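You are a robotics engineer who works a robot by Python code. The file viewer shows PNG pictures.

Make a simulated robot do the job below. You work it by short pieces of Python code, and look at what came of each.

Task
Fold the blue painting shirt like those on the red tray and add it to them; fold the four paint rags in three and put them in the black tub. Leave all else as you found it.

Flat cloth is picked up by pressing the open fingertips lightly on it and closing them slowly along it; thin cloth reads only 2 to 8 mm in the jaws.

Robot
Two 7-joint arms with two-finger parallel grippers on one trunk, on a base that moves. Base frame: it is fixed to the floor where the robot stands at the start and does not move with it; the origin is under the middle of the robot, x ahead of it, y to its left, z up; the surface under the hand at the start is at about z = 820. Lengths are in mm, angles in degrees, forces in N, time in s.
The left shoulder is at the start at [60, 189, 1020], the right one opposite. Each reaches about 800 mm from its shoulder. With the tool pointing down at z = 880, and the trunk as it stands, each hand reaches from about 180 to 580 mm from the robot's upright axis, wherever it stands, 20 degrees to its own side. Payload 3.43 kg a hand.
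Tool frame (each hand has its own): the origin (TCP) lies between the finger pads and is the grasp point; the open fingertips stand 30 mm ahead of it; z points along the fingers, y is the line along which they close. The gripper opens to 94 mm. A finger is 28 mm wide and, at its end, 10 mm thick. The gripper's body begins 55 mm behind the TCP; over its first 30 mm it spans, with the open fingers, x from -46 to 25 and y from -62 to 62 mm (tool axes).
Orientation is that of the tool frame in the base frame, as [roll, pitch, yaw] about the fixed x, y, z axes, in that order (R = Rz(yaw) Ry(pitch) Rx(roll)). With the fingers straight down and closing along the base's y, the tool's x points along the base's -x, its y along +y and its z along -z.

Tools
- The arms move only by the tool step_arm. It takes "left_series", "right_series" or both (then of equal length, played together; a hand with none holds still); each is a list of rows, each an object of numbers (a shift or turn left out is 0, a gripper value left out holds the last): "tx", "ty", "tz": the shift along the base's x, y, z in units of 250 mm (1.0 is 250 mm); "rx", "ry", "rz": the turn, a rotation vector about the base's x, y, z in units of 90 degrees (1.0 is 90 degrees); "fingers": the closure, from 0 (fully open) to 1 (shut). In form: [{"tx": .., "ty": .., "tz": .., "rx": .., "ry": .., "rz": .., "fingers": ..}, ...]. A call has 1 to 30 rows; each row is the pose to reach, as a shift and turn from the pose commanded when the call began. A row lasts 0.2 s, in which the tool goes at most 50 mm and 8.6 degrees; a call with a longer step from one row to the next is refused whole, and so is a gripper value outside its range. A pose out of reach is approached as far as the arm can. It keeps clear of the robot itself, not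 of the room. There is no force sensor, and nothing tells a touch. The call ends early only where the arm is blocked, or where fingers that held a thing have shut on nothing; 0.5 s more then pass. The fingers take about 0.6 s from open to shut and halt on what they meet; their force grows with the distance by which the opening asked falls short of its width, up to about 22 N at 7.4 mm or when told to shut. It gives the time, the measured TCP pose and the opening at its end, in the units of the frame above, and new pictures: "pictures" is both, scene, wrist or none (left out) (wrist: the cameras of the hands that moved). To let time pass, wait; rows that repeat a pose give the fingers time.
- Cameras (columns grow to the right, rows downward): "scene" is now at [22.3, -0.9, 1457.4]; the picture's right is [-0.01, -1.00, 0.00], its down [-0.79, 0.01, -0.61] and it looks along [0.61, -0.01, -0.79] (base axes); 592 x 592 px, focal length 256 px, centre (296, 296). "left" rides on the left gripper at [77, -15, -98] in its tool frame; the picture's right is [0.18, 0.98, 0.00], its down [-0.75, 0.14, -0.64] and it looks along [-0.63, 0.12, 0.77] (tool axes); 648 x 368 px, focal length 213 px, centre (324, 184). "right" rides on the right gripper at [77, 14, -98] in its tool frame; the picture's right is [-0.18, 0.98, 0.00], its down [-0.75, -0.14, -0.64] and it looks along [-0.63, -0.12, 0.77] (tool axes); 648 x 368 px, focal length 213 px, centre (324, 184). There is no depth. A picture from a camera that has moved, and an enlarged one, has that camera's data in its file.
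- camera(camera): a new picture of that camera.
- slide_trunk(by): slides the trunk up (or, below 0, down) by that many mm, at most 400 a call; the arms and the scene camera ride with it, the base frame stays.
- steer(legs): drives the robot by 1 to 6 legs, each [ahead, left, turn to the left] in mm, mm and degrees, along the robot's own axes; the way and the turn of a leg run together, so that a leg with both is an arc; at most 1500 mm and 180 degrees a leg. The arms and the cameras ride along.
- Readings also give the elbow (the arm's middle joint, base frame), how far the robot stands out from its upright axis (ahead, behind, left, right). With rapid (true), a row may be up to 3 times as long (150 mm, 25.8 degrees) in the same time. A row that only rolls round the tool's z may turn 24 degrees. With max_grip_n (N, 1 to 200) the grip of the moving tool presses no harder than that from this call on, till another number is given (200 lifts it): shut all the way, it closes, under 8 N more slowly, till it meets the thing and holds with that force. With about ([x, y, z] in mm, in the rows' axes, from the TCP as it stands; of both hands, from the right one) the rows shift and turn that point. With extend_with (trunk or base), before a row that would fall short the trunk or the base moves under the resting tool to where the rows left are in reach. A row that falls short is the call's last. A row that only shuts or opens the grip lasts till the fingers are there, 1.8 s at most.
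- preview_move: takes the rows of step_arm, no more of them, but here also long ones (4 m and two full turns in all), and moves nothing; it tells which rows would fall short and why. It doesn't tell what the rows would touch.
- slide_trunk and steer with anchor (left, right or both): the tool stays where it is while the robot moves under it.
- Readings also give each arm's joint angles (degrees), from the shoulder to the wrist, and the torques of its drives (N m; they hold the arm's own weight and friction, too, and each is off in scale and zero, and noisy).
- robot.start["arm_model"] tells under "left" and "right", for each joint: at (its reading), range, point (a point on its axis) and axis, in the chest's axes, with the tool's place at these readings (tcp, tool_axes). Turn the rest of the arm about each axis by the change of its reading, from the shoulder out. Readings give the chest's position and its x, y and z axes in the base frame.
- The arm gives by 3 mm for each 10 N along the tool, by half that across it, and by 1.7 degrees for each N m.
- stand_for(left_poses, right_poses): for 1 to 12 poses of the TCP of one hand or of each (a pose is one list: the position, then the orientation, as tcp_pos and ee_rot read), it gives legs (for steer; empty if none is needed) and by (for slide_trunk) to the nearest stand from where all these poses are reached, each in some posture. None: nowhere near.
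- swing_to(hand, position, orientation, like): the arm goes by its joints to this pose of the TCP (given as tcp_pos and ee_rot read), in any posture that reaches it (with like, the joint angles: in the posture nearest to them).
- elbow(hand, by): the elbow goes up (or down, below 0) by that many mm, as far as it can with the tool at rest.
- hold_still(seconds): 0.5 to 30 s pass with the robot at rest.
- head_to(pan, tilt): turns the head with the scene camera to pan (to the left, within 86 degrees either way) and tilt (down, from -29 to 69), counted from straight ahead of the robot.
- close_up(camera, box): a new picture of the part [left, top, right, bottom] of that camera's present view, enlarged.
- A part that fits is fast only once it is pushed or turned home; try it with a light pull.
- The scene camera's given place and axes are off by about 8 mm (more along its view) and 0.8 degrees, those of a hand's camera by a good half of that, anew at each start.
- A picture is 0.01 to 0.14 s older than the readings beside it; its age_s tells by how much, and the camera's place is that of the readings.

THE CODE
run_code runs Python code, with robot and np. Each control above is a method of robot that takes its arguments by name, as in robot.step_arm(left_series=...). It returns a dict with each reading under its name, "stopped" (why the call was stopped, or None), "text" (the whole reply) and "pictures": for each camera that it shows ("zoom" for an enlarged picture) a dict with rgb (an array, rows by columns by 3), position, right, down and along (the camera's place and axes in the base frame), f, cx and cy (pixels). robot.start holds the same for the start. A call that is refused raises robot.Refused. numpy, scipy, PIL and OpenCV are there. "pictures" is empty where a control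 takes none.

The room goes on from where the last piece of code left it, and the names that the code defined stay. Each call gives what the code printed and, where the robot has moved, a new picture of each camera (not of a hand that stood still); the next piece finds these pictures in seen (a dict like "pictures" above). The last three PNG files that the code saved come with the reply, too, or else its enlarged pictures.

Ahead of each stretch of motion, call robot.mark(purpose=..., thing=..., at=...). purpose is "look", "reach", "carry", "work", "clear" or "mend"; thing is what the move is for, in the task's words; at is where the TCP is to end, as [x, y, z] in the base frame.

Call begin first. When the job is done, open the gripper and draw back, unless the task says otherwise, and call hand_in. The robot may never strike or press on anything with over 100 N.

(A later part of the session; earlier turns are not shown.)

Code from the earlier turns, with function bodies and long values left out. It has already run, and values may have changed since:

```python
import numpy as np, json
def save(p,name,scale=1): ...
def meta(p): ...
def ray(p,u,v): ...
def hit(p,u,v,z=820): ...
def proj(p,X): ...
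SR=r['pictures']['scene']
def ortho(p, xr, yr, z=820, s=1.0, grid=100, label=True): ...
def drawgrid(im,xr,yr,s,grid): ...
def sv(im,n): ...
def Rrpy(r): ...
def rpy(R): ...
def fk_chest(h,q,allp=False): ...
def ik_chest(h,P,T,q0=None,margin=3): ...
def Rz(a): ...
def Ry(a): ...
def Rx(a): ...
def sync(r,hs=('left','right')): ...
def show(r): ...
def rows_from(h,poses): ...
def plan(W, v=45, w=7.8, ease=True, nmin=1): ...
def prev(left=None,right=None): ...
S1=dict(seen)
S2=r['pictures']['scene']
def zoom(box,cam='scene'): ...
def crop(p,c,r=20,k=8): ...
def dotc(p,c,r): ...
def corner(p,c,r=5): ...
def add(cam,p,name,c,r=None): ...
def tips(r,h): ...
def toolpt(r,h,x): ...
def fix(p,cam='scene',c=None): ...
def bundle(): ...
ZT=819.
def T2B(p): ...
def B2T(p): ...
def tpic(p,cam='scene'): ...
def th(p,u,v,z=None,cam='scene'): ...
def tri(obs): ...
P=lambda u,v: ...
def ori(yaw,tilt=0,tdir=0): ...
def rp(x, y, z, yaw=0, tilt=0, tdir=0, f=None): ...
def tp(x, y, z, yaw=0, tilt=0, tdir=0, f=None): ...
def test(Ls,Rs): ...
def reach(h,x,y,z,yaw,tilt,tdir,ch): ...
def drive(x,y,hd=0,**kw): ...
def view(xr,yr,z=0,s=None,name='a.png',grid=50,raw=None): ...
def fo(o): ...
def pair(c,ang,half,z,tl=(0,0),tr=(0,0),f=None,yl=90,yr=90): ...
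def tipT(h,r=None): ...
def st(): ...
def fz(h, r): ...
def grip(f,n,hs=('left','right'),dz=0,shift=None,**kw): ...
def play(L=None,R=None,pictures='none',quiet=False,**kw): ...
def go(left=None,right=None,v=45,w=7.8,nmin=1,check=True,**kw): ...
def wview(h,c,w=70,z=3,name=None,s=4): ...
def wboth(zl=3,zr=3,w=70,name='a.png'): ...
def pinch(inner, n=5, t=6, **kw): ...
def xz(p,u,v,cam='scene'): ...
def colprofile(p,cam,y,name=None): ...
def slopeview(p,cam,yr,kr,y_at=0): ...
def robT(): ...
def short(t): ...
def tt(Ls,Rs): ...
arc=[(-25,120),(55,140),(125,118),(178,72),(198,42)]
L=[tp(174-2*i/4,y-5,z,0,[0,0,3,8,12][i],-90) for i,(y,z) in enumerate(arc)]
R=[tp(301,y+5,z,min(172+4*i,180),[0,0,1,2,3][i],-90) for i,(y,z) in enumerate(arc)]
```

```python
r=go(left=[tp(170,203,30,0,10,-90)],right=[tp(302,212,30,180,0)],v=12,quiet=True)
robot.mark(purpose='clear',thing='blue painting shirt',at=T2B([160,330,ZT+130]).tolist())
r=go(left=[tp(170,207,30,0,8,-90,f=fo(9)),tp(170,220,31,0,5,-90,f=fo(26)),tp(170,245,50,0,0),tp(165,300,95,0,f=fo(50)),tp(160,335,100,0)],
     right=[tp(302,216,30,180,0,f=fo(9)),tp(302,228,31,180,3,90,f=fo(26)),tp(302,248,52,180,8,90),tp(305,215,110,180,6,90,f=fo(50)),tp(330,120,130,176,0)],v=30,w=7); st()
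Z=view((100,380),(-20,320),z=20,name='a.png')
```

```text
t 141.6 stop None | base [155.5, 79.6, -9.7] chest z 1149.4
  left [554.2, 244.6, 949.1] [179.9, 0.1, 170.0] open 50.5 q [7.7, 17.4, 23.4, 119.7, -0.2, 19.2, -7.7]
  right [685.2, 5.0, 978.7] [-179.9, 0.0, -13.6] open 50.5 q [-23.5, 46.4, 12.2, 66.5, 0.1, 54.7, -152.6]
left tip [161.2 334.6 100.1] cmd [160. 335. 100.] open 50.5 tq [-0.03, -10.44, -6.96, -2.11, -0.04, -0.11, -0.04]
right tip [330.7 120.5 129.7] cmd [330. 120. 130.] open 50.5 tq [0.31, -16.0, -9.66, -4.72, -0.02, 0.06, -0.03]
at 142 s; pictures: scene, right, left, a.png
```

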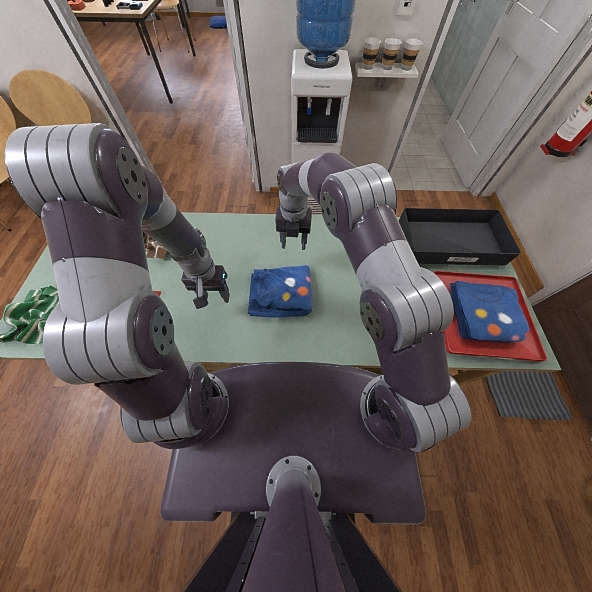

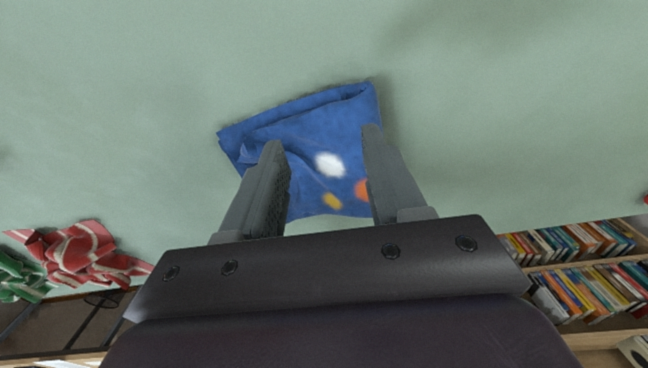

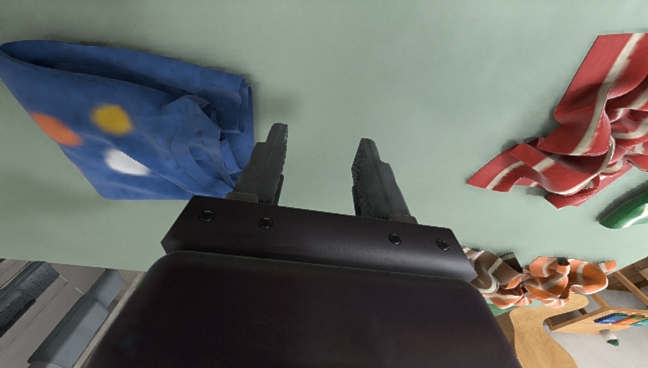

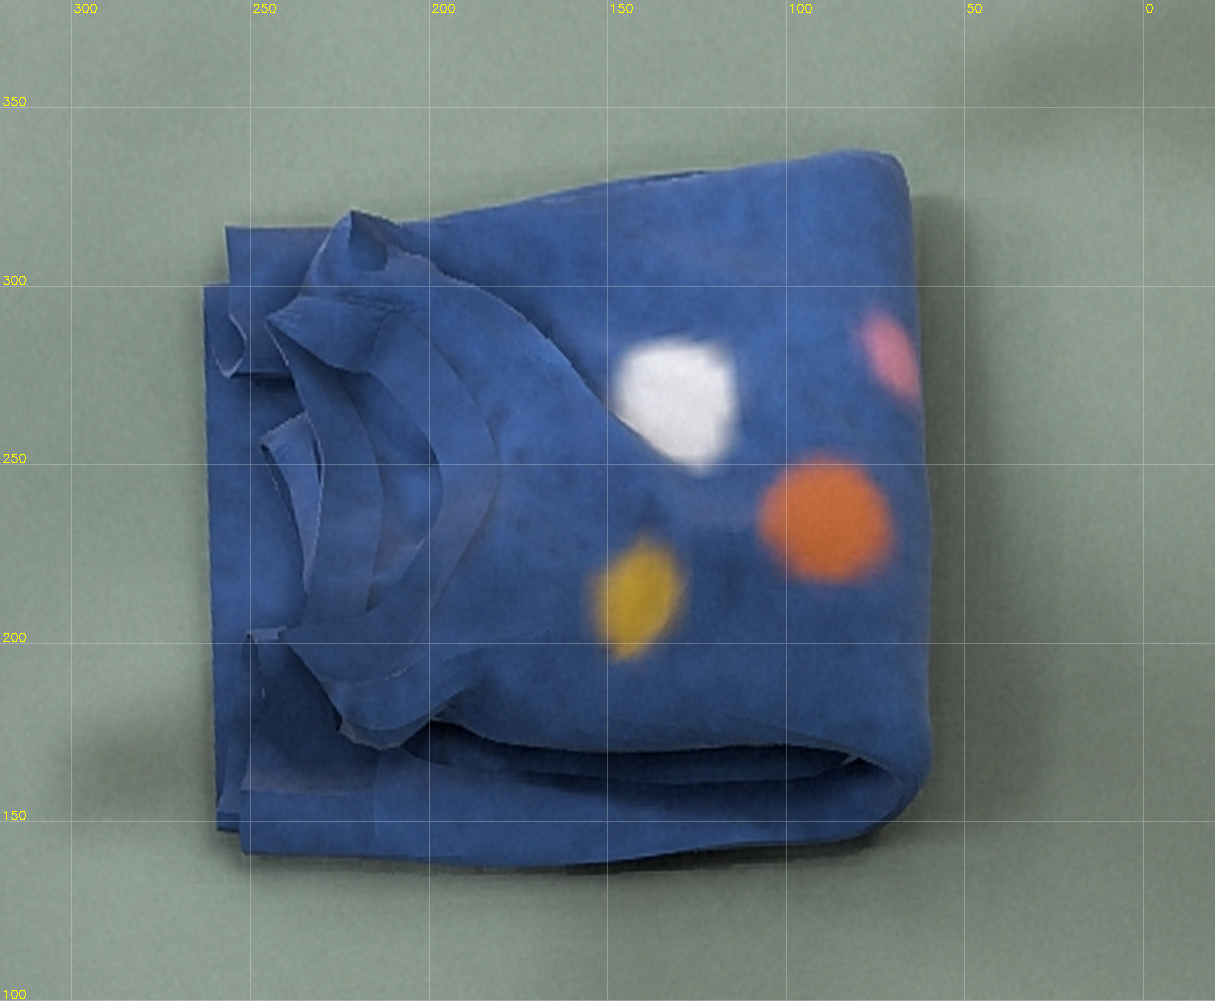

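```python
Sn=robot.camera(camera='scene')['pictures']['scene']; Ln=robot.camera(camera='left')['pictures']['left']; Rn=robot.camera(camera='right')['pictures']['right']
for n,uv in dict(mat1=(500,417),mat2=(572,420),mat3=(488,375)).items(): print(n,hit(tpic(Sn),*uv,0).round())
for n,a_,b_,c_ in (('yellow',(286,296),(112,118),(332,200)),('white',(290.5,282),(127,163),(329,165)),('orange',(302.5,291),(56,129),None)):
    a_=dotc(Sn,a_,7); ob=[(tpic(Sn),a_),(tpic(Ln,'left'),b_)]+([(tpic(Rn,'right'),c_)] if c_ else [])
    X,e=tri(ob); print(n,(X-[0,0,ZT]).round(),e)
sv(ortho(tpic(SR),(-700,300),(-1500,-200),z=0,s=0.8),'a.png')
sv(ortho(tpic(S2),(-200,700),(-900,1300),z=0,s=0.55),'b.png')
sv(ortho(tpic(S1['right'],'right'),(-300,300),(-1300,1300),z=0,s=0.5),'c.png')
```

```text
mat1 [  -62. -1034.     0.]
mat2 [  -69. -1429.     0.]
mat3 [  166. -1045.     0.]
yellow [200. 141.  41.] [array([-0.2, -0. ]), array([0.1, 0. ]), array([ 0.5, -0.1])]
white [256. 131.  38.] [array([-0.5,  0.1]), array([-0.4,  0.4]), array([ 1.1, -0.4])]
orange [219.  90.  47.] [array([0. , 0.2]), array([0.1, 0.5])]
at 142 s; pictures: a.png, b.png, c.png
```

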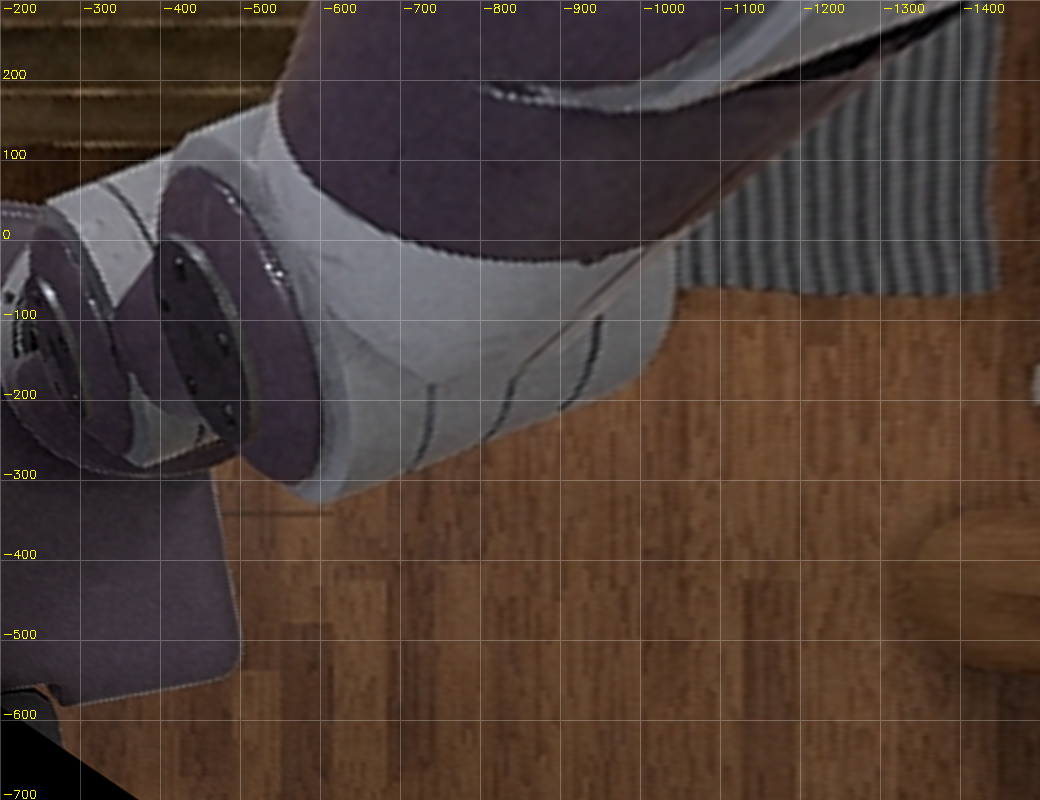

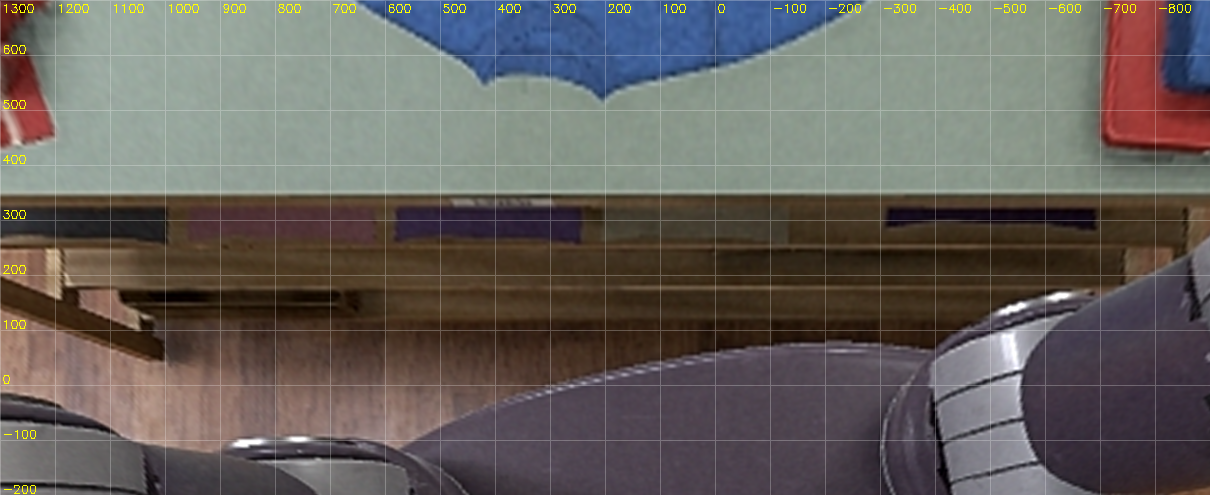

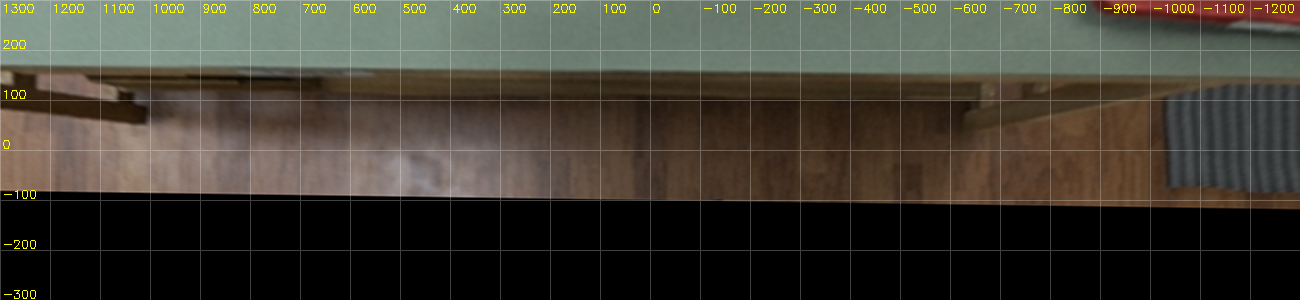

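```python
def sc(pin,zin,o,d,theta,yaw,f='auto'):
    # pose from the inner (upper) finger's tip edge at xy pin, height zin; d = direction (deg) from the outer to the inner finger
    u=np.array([np.cos(np.radians(d)),np.sin(np.radians(d))]); t=np.radians(theta)
    c=np.array(pin,float)-u*o/2*np.cos(t)
    return tp(c[0],c[1],zin-o/2*np.sin(t),yaw,theta,d,fo(o) if f=='auto' else f)
TS=24
def zin(o,zo=3.5,zc=17): return max(zo+o*np.sin(np.radians(TS)),zc)
robot.mark(purpose='reach',thing='blue painting shirt',at=T2B([155,168,ZT+45]).tolist())
r=go(left=[tp(150,240,95,55,12,0,f=fo(66)),sc((193,168),zin(66)+45,66,0,TS,90),sc((196,168),zin(66)+12,66,0,TS,90)],
     right=[tp(300,0,130,125),tp(260,-70,125,90),tp(250,-80,125,85)],w=8.2); st()
save(zoom([130,40,520,260],'left'),'a.png',1.7)
save(zoom([225,235,345,355]),'b.png',1.5)
```

```text
t 145.9 stop None | base [155.5, 79.6, -9.7] chest z 1144.8
  left [520.3, 81.2, 875.5] [-156.2, 0.1, -99.7] open 66.7 q [-30.9, 21.5, 41.1, 118.4, 30.0, -24.8, 91.0]
  right [572.6, -179.2, 973.4] [-179.8, 0.2, -104.5] open 50.5 q [-0.6, 27.6, 13.9, 103.6, 0.3, 34.6, -84.8]
left tip [167.4 167.8  29.1] cmd [165.9 168.   28.9] open 66.7 tq [0.52, -9.69, -6.72, -1.19, 0.04, -0.51, -0.1]
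right tip [250.8 -80.  124.4] cmd [250. -80. 125.] open 50.5 tq [-0.23, -12.52, -7.75, -3.19, 0.04, 0.11, 0.0]
at 146 s; pictures: scene, right, left, a.png, b.png
```

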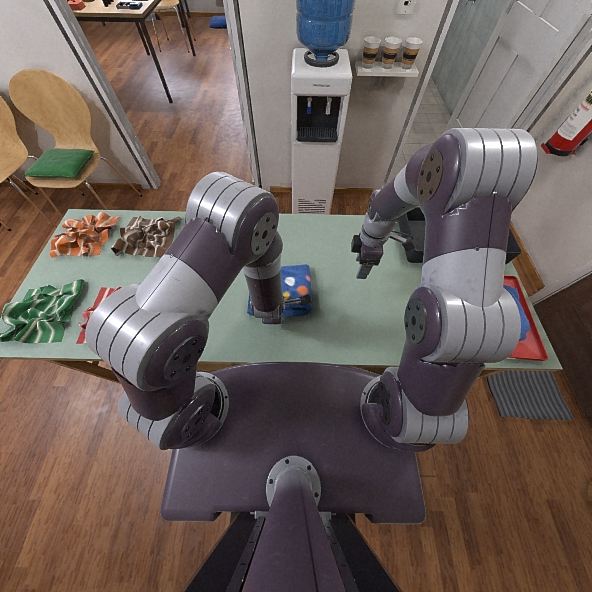

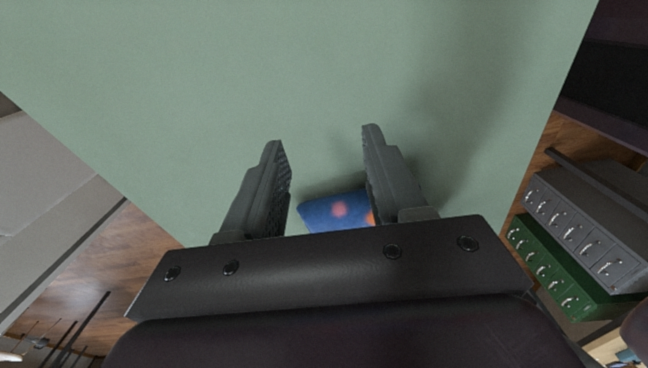

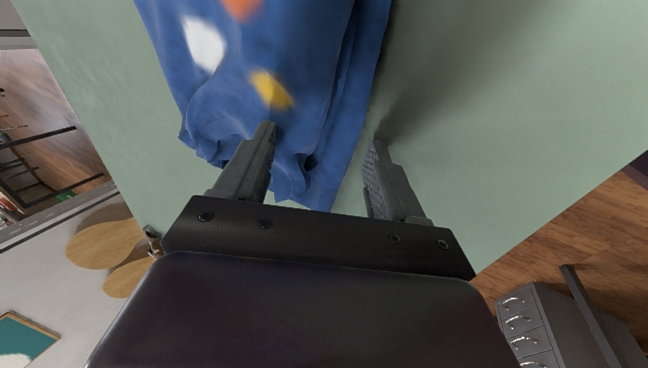

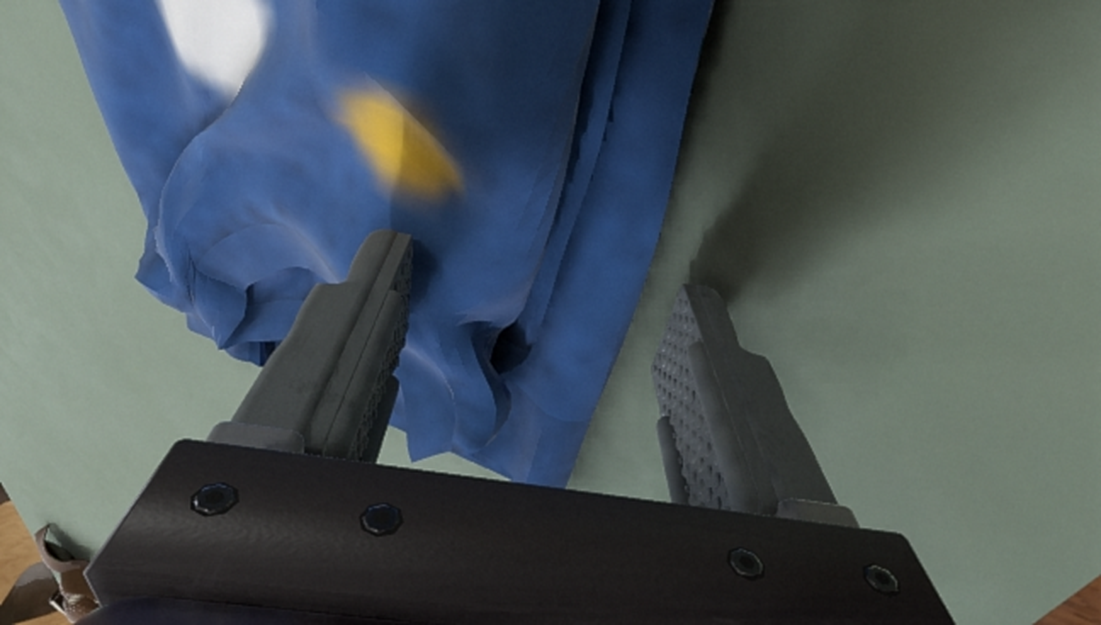

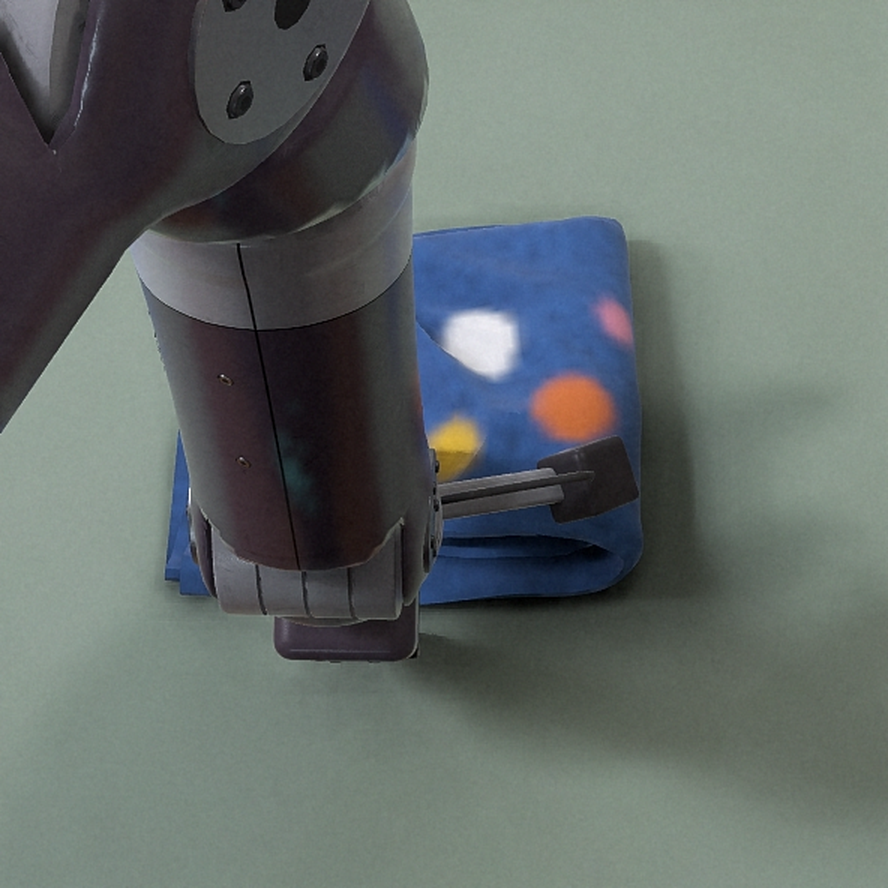

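```python
robot.mark(purpose='carry',thing='blue painting shirt',at=T2B([175,168,ZT+40]).tolist())
r=play(L=[sc((196,168),zin(66)+5,66,0,TS,90),sc((196,168),zin(66),66,0,TS,90)],quiet=True); st()
r=play(L=[sc((196,168),zin(o),o,0,TS,90) for o in (59,52,45,38)],quiet=True); st()
save(zoom([130,40,520,260],'left'),'a.png',1.7)
```

```text
left tip [167.  167.9  19.3] cmd [165.9 168.   16.9] open 65.3 tq [0.59, -7.56, -3.83, -0.1, 0.05, 0.04, -0.16]
right tip [250.4 -79.7 124.8] cmd [250. -80. 125.] open 50.5 tq [0.29, -11.66, -7.77, -3.81, 0.01, 0.08, -0.05]
left tip [177.6 168.   13.8] cmd [178.6 168.   11.2] open 38.0 tq [0.44, -9.11, -6.18, -1.8, 0.01, -0.69, -0.09]
right tip [250.3 -79.8 124.8] cmd [250. -80. 125.] open 50.5 tq [0.26, -12.18, -7.64, -3.46, 0.05, 0.08, -0.04]
at 148 s; pictures: scene, left, a.png
```

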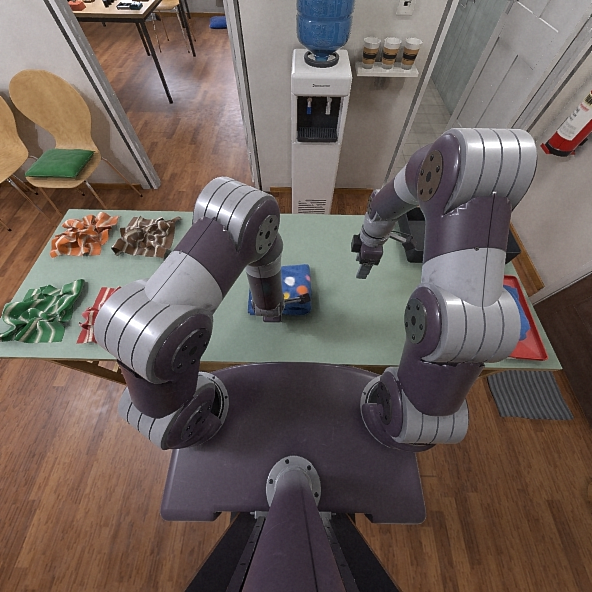

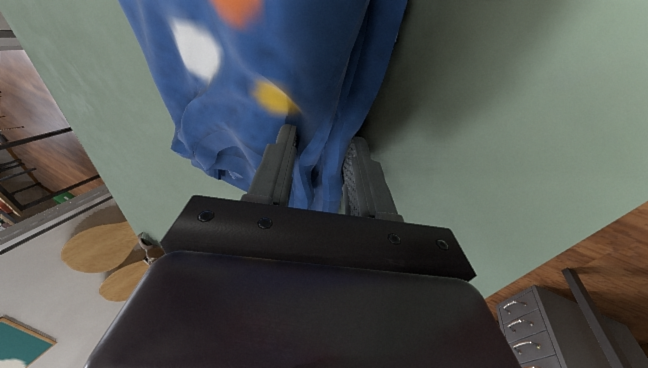

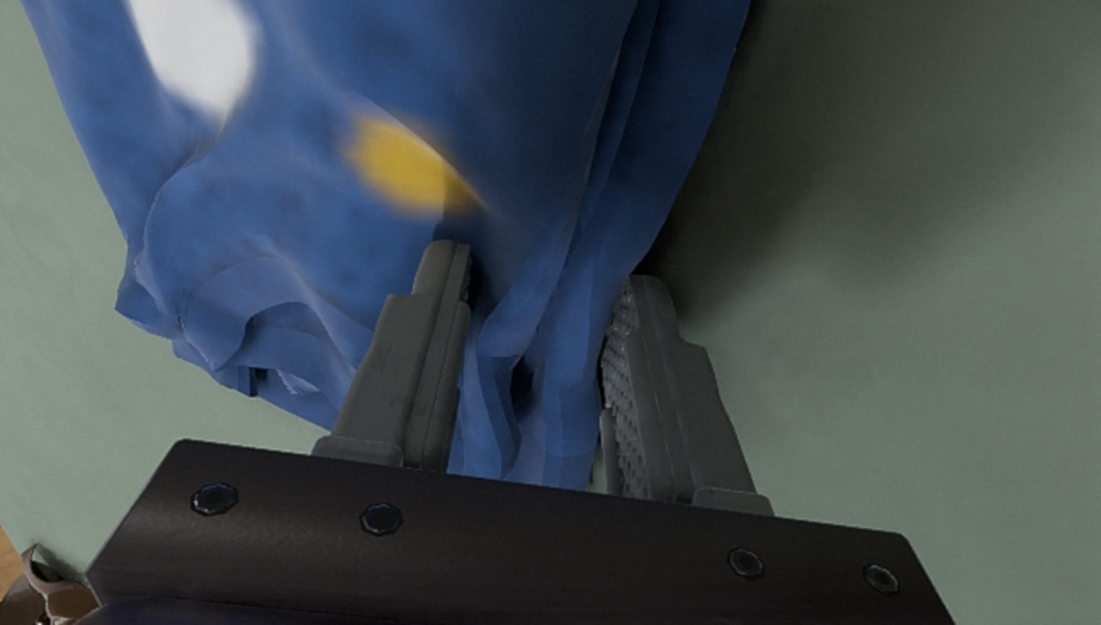

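```python
r=play(L=[sc((196,168),17,31,0,TS,90),sc((196,168),16,24,0,TS,90),sc((196,168),16,18,0,TS,90),sc((196,168),16,16,0,TS,90,f=1.0)],quiet=True); st()
save(zoom([130,40,520,260],'left'),'a.png',1.7)
```

```text
left tip [190.5 167.9  13.7] cmd [188.7 168.   12.7] open 8.9 tq [-0.1, -9.61, -5.56, -0.96, -0.08, -0.21, -0.03]
right tip [250.7 -79.8 124.8] cmd [250. -80. 125.] open 50.5 tq [0.05, -12.16, -7.57, -3.53, 0.04, 0.03, -0.06]
at 150 s; pictures: scene, left, a.png
```

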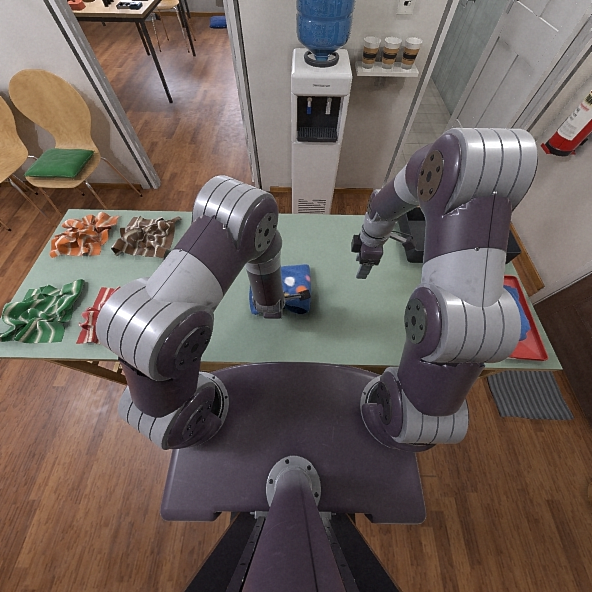

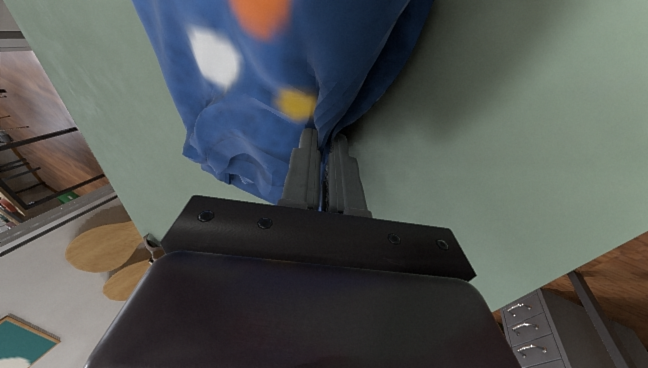

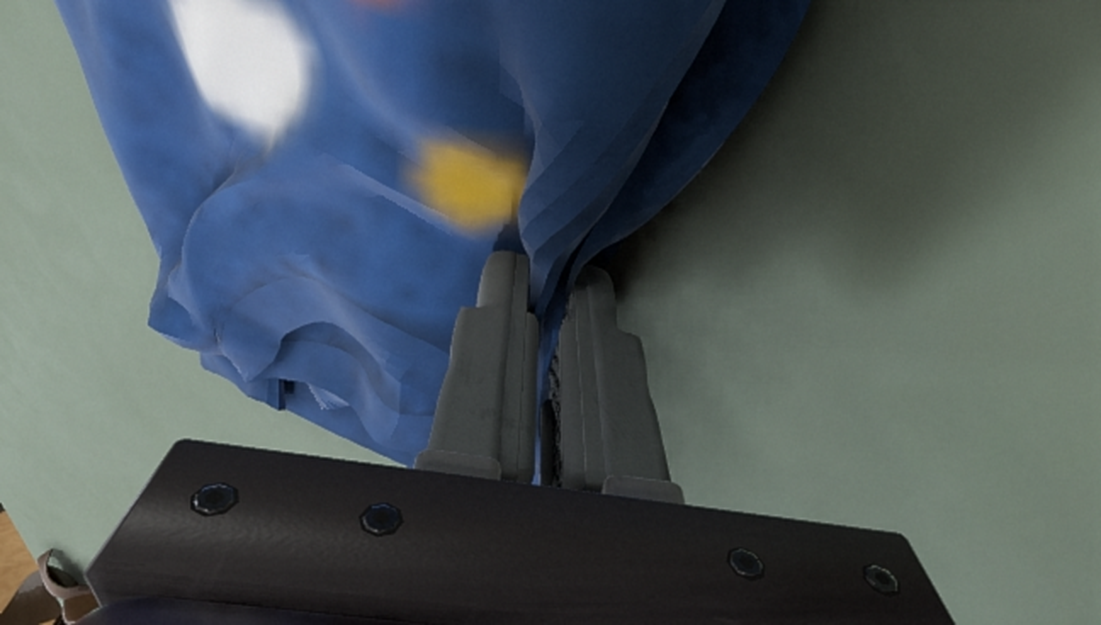

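```python
L=[];R=[]
for k in (0.06,0.25,0.5,0.75,1.0):
    a=-94*k; c=np.array([238,161])+k*np.array([-23,-50]); p=c+Rz(a)[:2,:2]@np.array([-48,7])
    L.append(tp(p[0],p[1],20,90+a,24+8*k,a))
    R.append(tp(250-35*k,-85+35*k,125-35*k,85-89*k,24*k,86,f=fo(66)))
r=go(left=L,right=R,v=30,w=6.5); st()
Z=view((80,360),(-60,280),z=20,name='a.png')
save(zoom([60,0,620,260],'right'),'b.png',1.7)
```

```text
t 153.9 stop None | base [155.5, 79.6, -9.7] chest z 1144.7
  left [592.5, 76.3, 864.8] [-148.2, -0.1, 166.4] open 8.6 q [-1.6, 48.5, 13.2, 104.7, -112.7, -34.7, 114.2]
  right [540.2, -155.4, 936.0] [156.2, 0.1, 166.3] open 66.3 q [9.9, 28.3, 20.7, 109.1, 46.8, 33.4, -48.1]
left tip [226.1 159.4  20.3] cmd [225.3 158.4  20. ] open 8.6 tq [-0.06, -14.26, -6.99, -1.67, 0.15, -0.63, -0.22]
right tip [215.7 -50.   89.6] cmd [215. -50.  90.] open 66.3 tq [0.61, -11.26, -7.06, -2.66, 0.16, 0.47, -0.04]
at 154 s; pictures: scene, right, left, a.png, b.png
```

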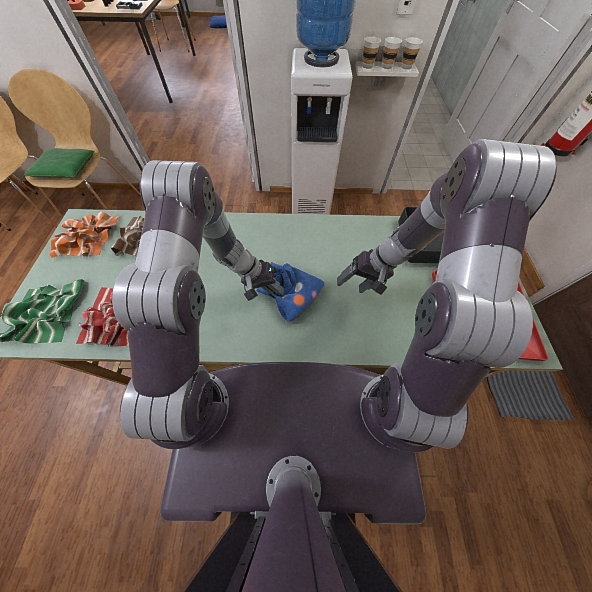

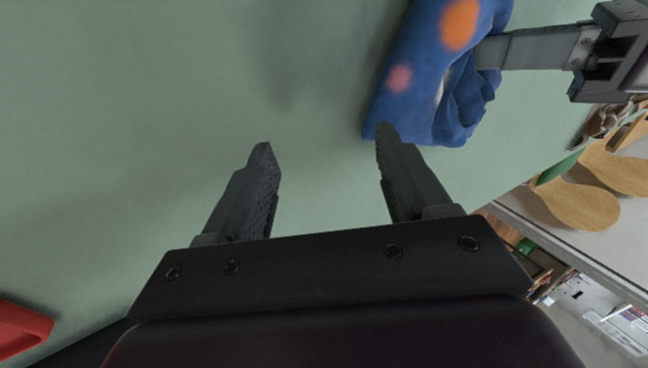

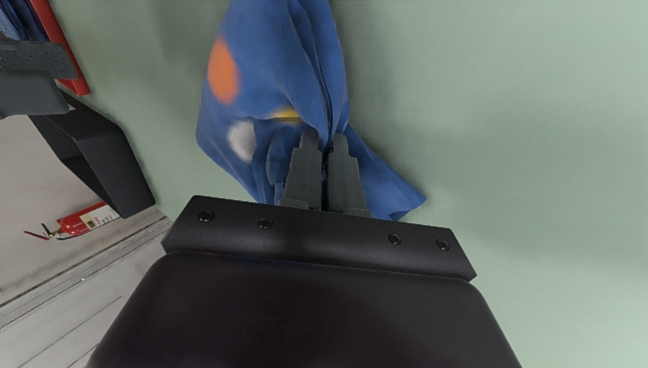

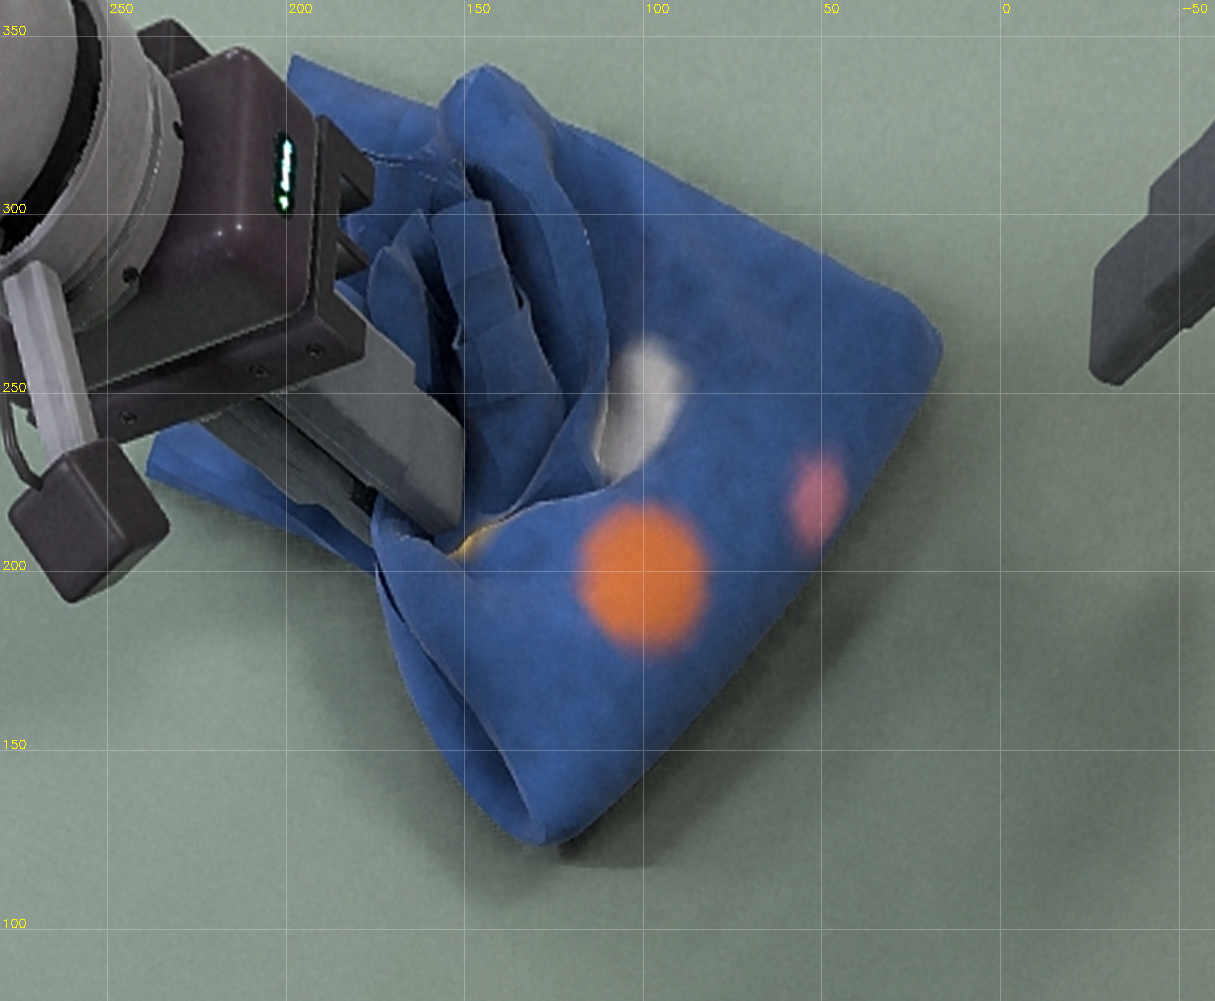

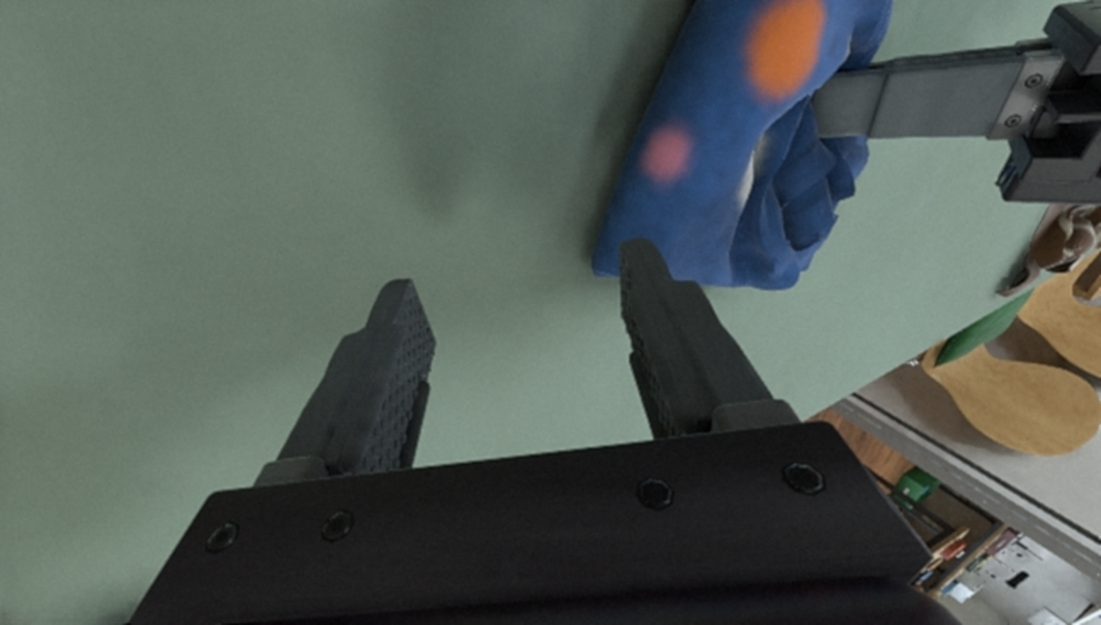

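```python
robot.mark(purpose='mend',thing='blue painting shirt',at=T2B([185,200,ZT+50]).tolist())
def lp(x,y,z,a,t=30): return tp(x,y,z,90+a,t,a)
r=go(left=[lp(218,166,24,-70,32),lp(203,178,24,-42),lp(183,196,22,-32)],v=20,w=7); st()
Z=view((80,360),(-20,320),z=20,name='a.png')
```

```text
t 156.4 stop None | base [155.5, 79.6, -9.7] chest z 1144.8
  left [542.4, 113.9, 867.0] [-150.1, 0.5, -131.9] open 8.2 q [-9.3, 23.3, 44.9, 118.8, -18.4, -36.5, 84.6]
  right [540.3, -155.7, 935.8] [156.2, 0.1, 166.4] open 66.3 q [9.9, 28.4, 20.7, 109.0, 46.7, 33.5, -48.0]
left tip [184.3 196.   22. ] cmd [183. 196.  22.] open 8.2 tq [0.44, -9.26, -6.13, -0.61, 0.01, -0.42, 0.06]
right tip [215.8 -50.3  89.4] cmd [215. -50.  90.] open 66.3 tq [0.23, -11.71, -7.03, -2.4, 0.27, 0.4, -0.05]
at 157 s; pictures: scene, left, a.png
```

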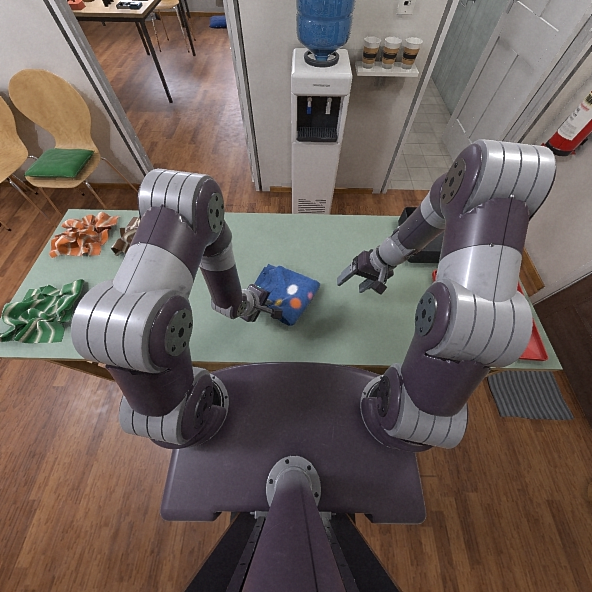

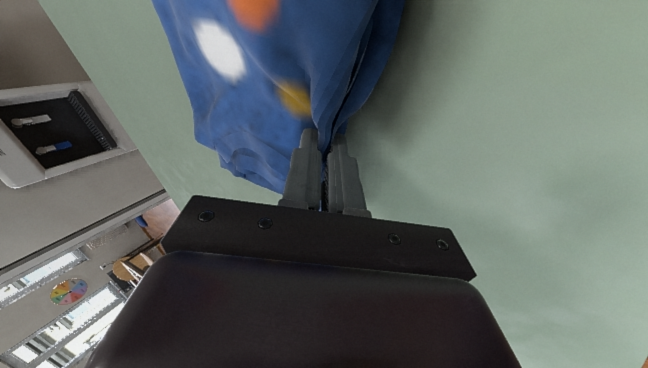

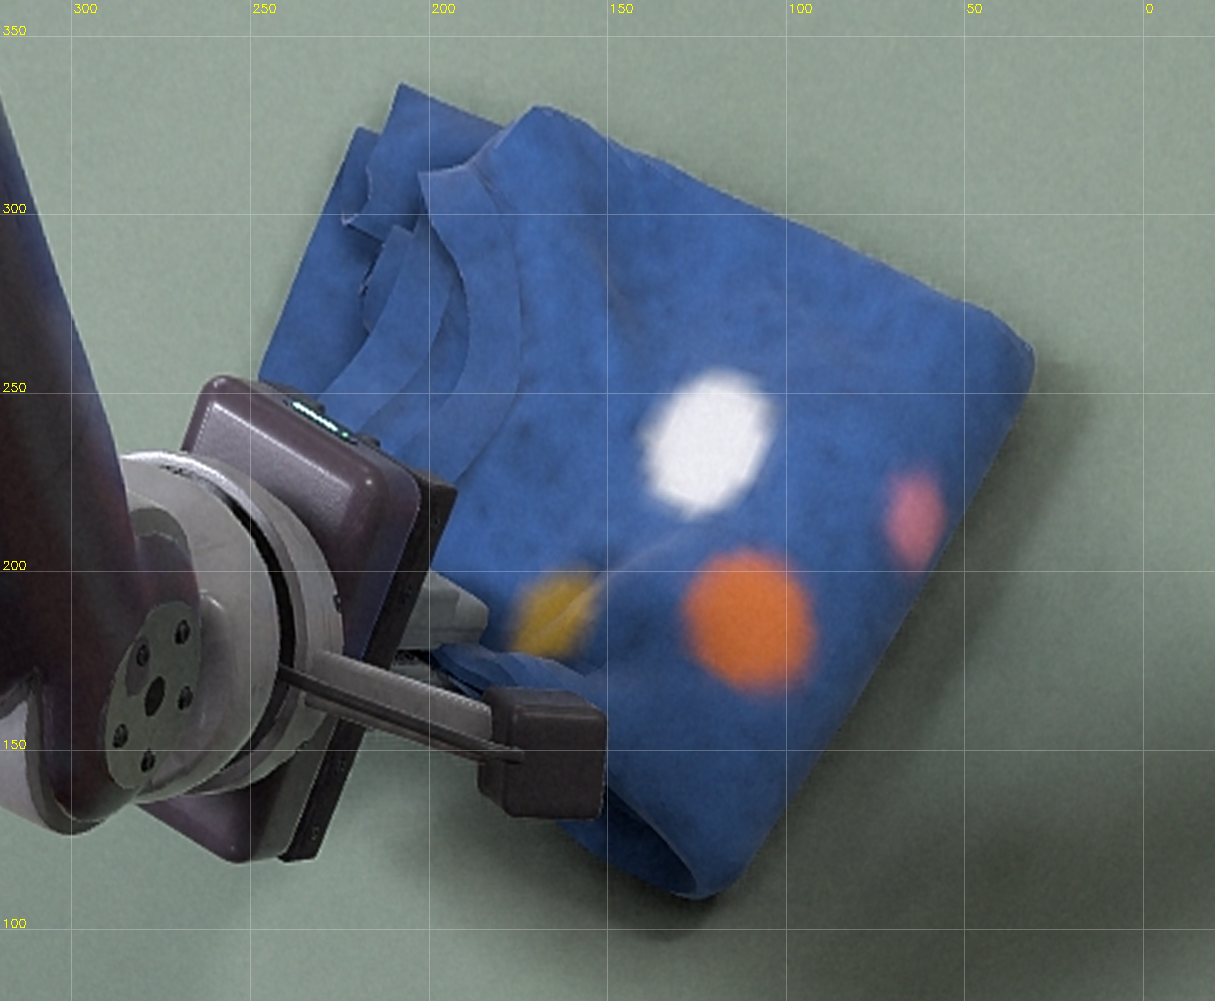

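```python
robot.mark(purpose='carry',thing='blue painting shirt',at=T2B([235,350,ZT+50]).tolist())
p=np.array([183.,196.]); L=[]; R=[]
for i in range(5):
    k=(i+0.5)/5; hd=np.radians(94-38*k); p=p+32*np.array([np.cos(hd),np.sin(hd)]); a=-32-36*(i+1)/5
    L.append(lp(p[0],p[1],22,a)); R.append(tp(215+8*(i+1),-50+32*(i+1),90,-4+4*(i+1),24,86+4*(i+1)))
print(p)
r=go(left=L,right=R,v=25,w=6); st()
Z=view((80,400),(60,440),z=20,name='a.png')
```

```text
[223.68605631 347.84242929]
t 159.5 stop None | base [155.5, 79.6, -9.7] chest z 1144.9
  left [615.5, 261.0, 866.3] [-149.8, 0.1, -167.7] open 8.2 q [27.1, 47.2, 12.3, 109.5, -112.3, -32.8, 110.1]
  right [611.1, -4.5, 936.4] [156.1, 0.0, -173.6] open 66.3 q [-13.7, 40.5, 13.7, 92.0, 37.9, 41.3, -32.9]
left tip [224.5 347.1  21.4] cmd [223.7 347.8  22. ] open 8.2 tq [0.25, -13.89, -6.82, -1.48, 0.1, -0.56, -0.15]
right tip [255.8 110.3  90. ] cmd [255. 110.  90.] open 66.3 tq [0.2, -14.05, -8.04, -3.48, 0.33, 0.32, -0.03]
at 160 s; pictures: scene, right, left, a.png
```

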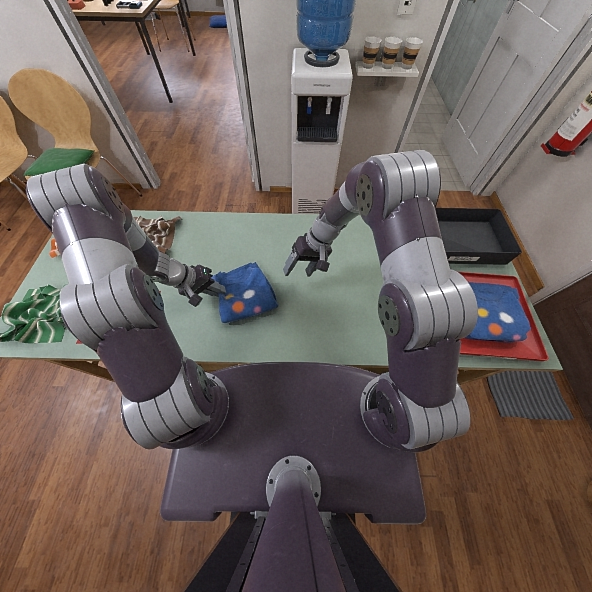

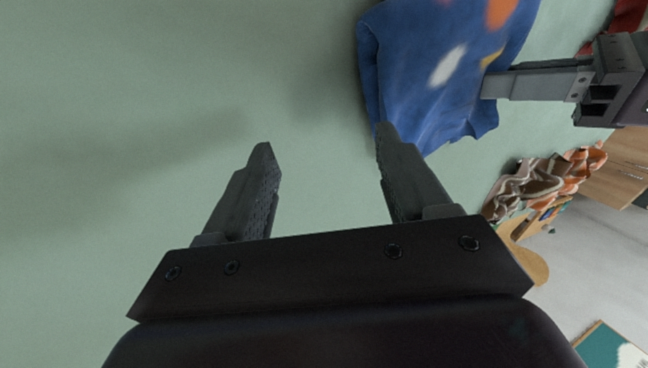

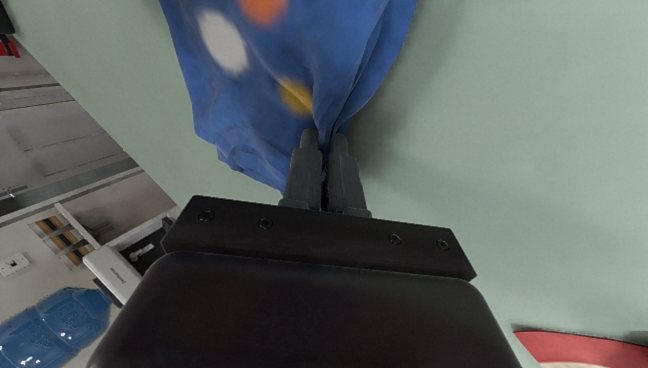

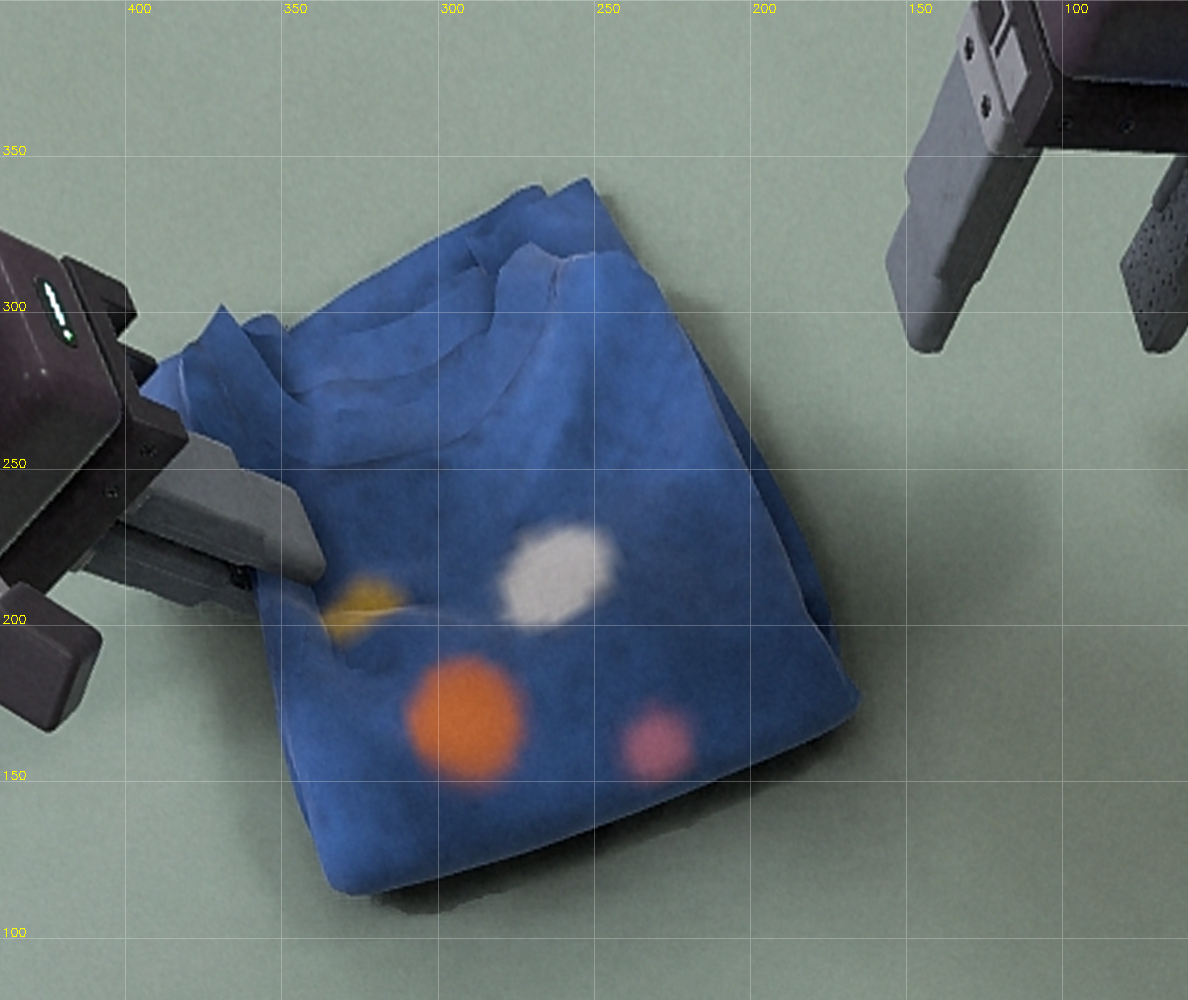

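```python
PI=(252,243)
def zin(o,zo=4.5,zc=17): return max(zo+o*np.sin(np.radians(TS)),zc)
robot.mark(purpose='reach',thing='blue painting shirt',at=T2B([262,220,ZT+45]).tolist())
r=go(right=[sc((258,225),zin(62)+45,62,115,TS,25),sc(PI,zin(62)+8,62,115,TS,25)],v=35,quiet=True); st()
save(zoom([130,20,520,260],'right'),'a.png',1.7)
```

```text
left tip [224.6 347.2  21.4] cmd [223.7 347.8  22. ] open 8.2 tq [0.38, -13.14, -7.03, -1.81, 0.02, -0.6, -0.09]
right tip [264.7 217.6  24.7] cmd [264.  217.3  25.1] open 63.4 tq [0.1, -16.18, -8.79, -3.51, 0.28, 0.33, -0.03]
at 161 s; pictures: scene, right, a.png
```

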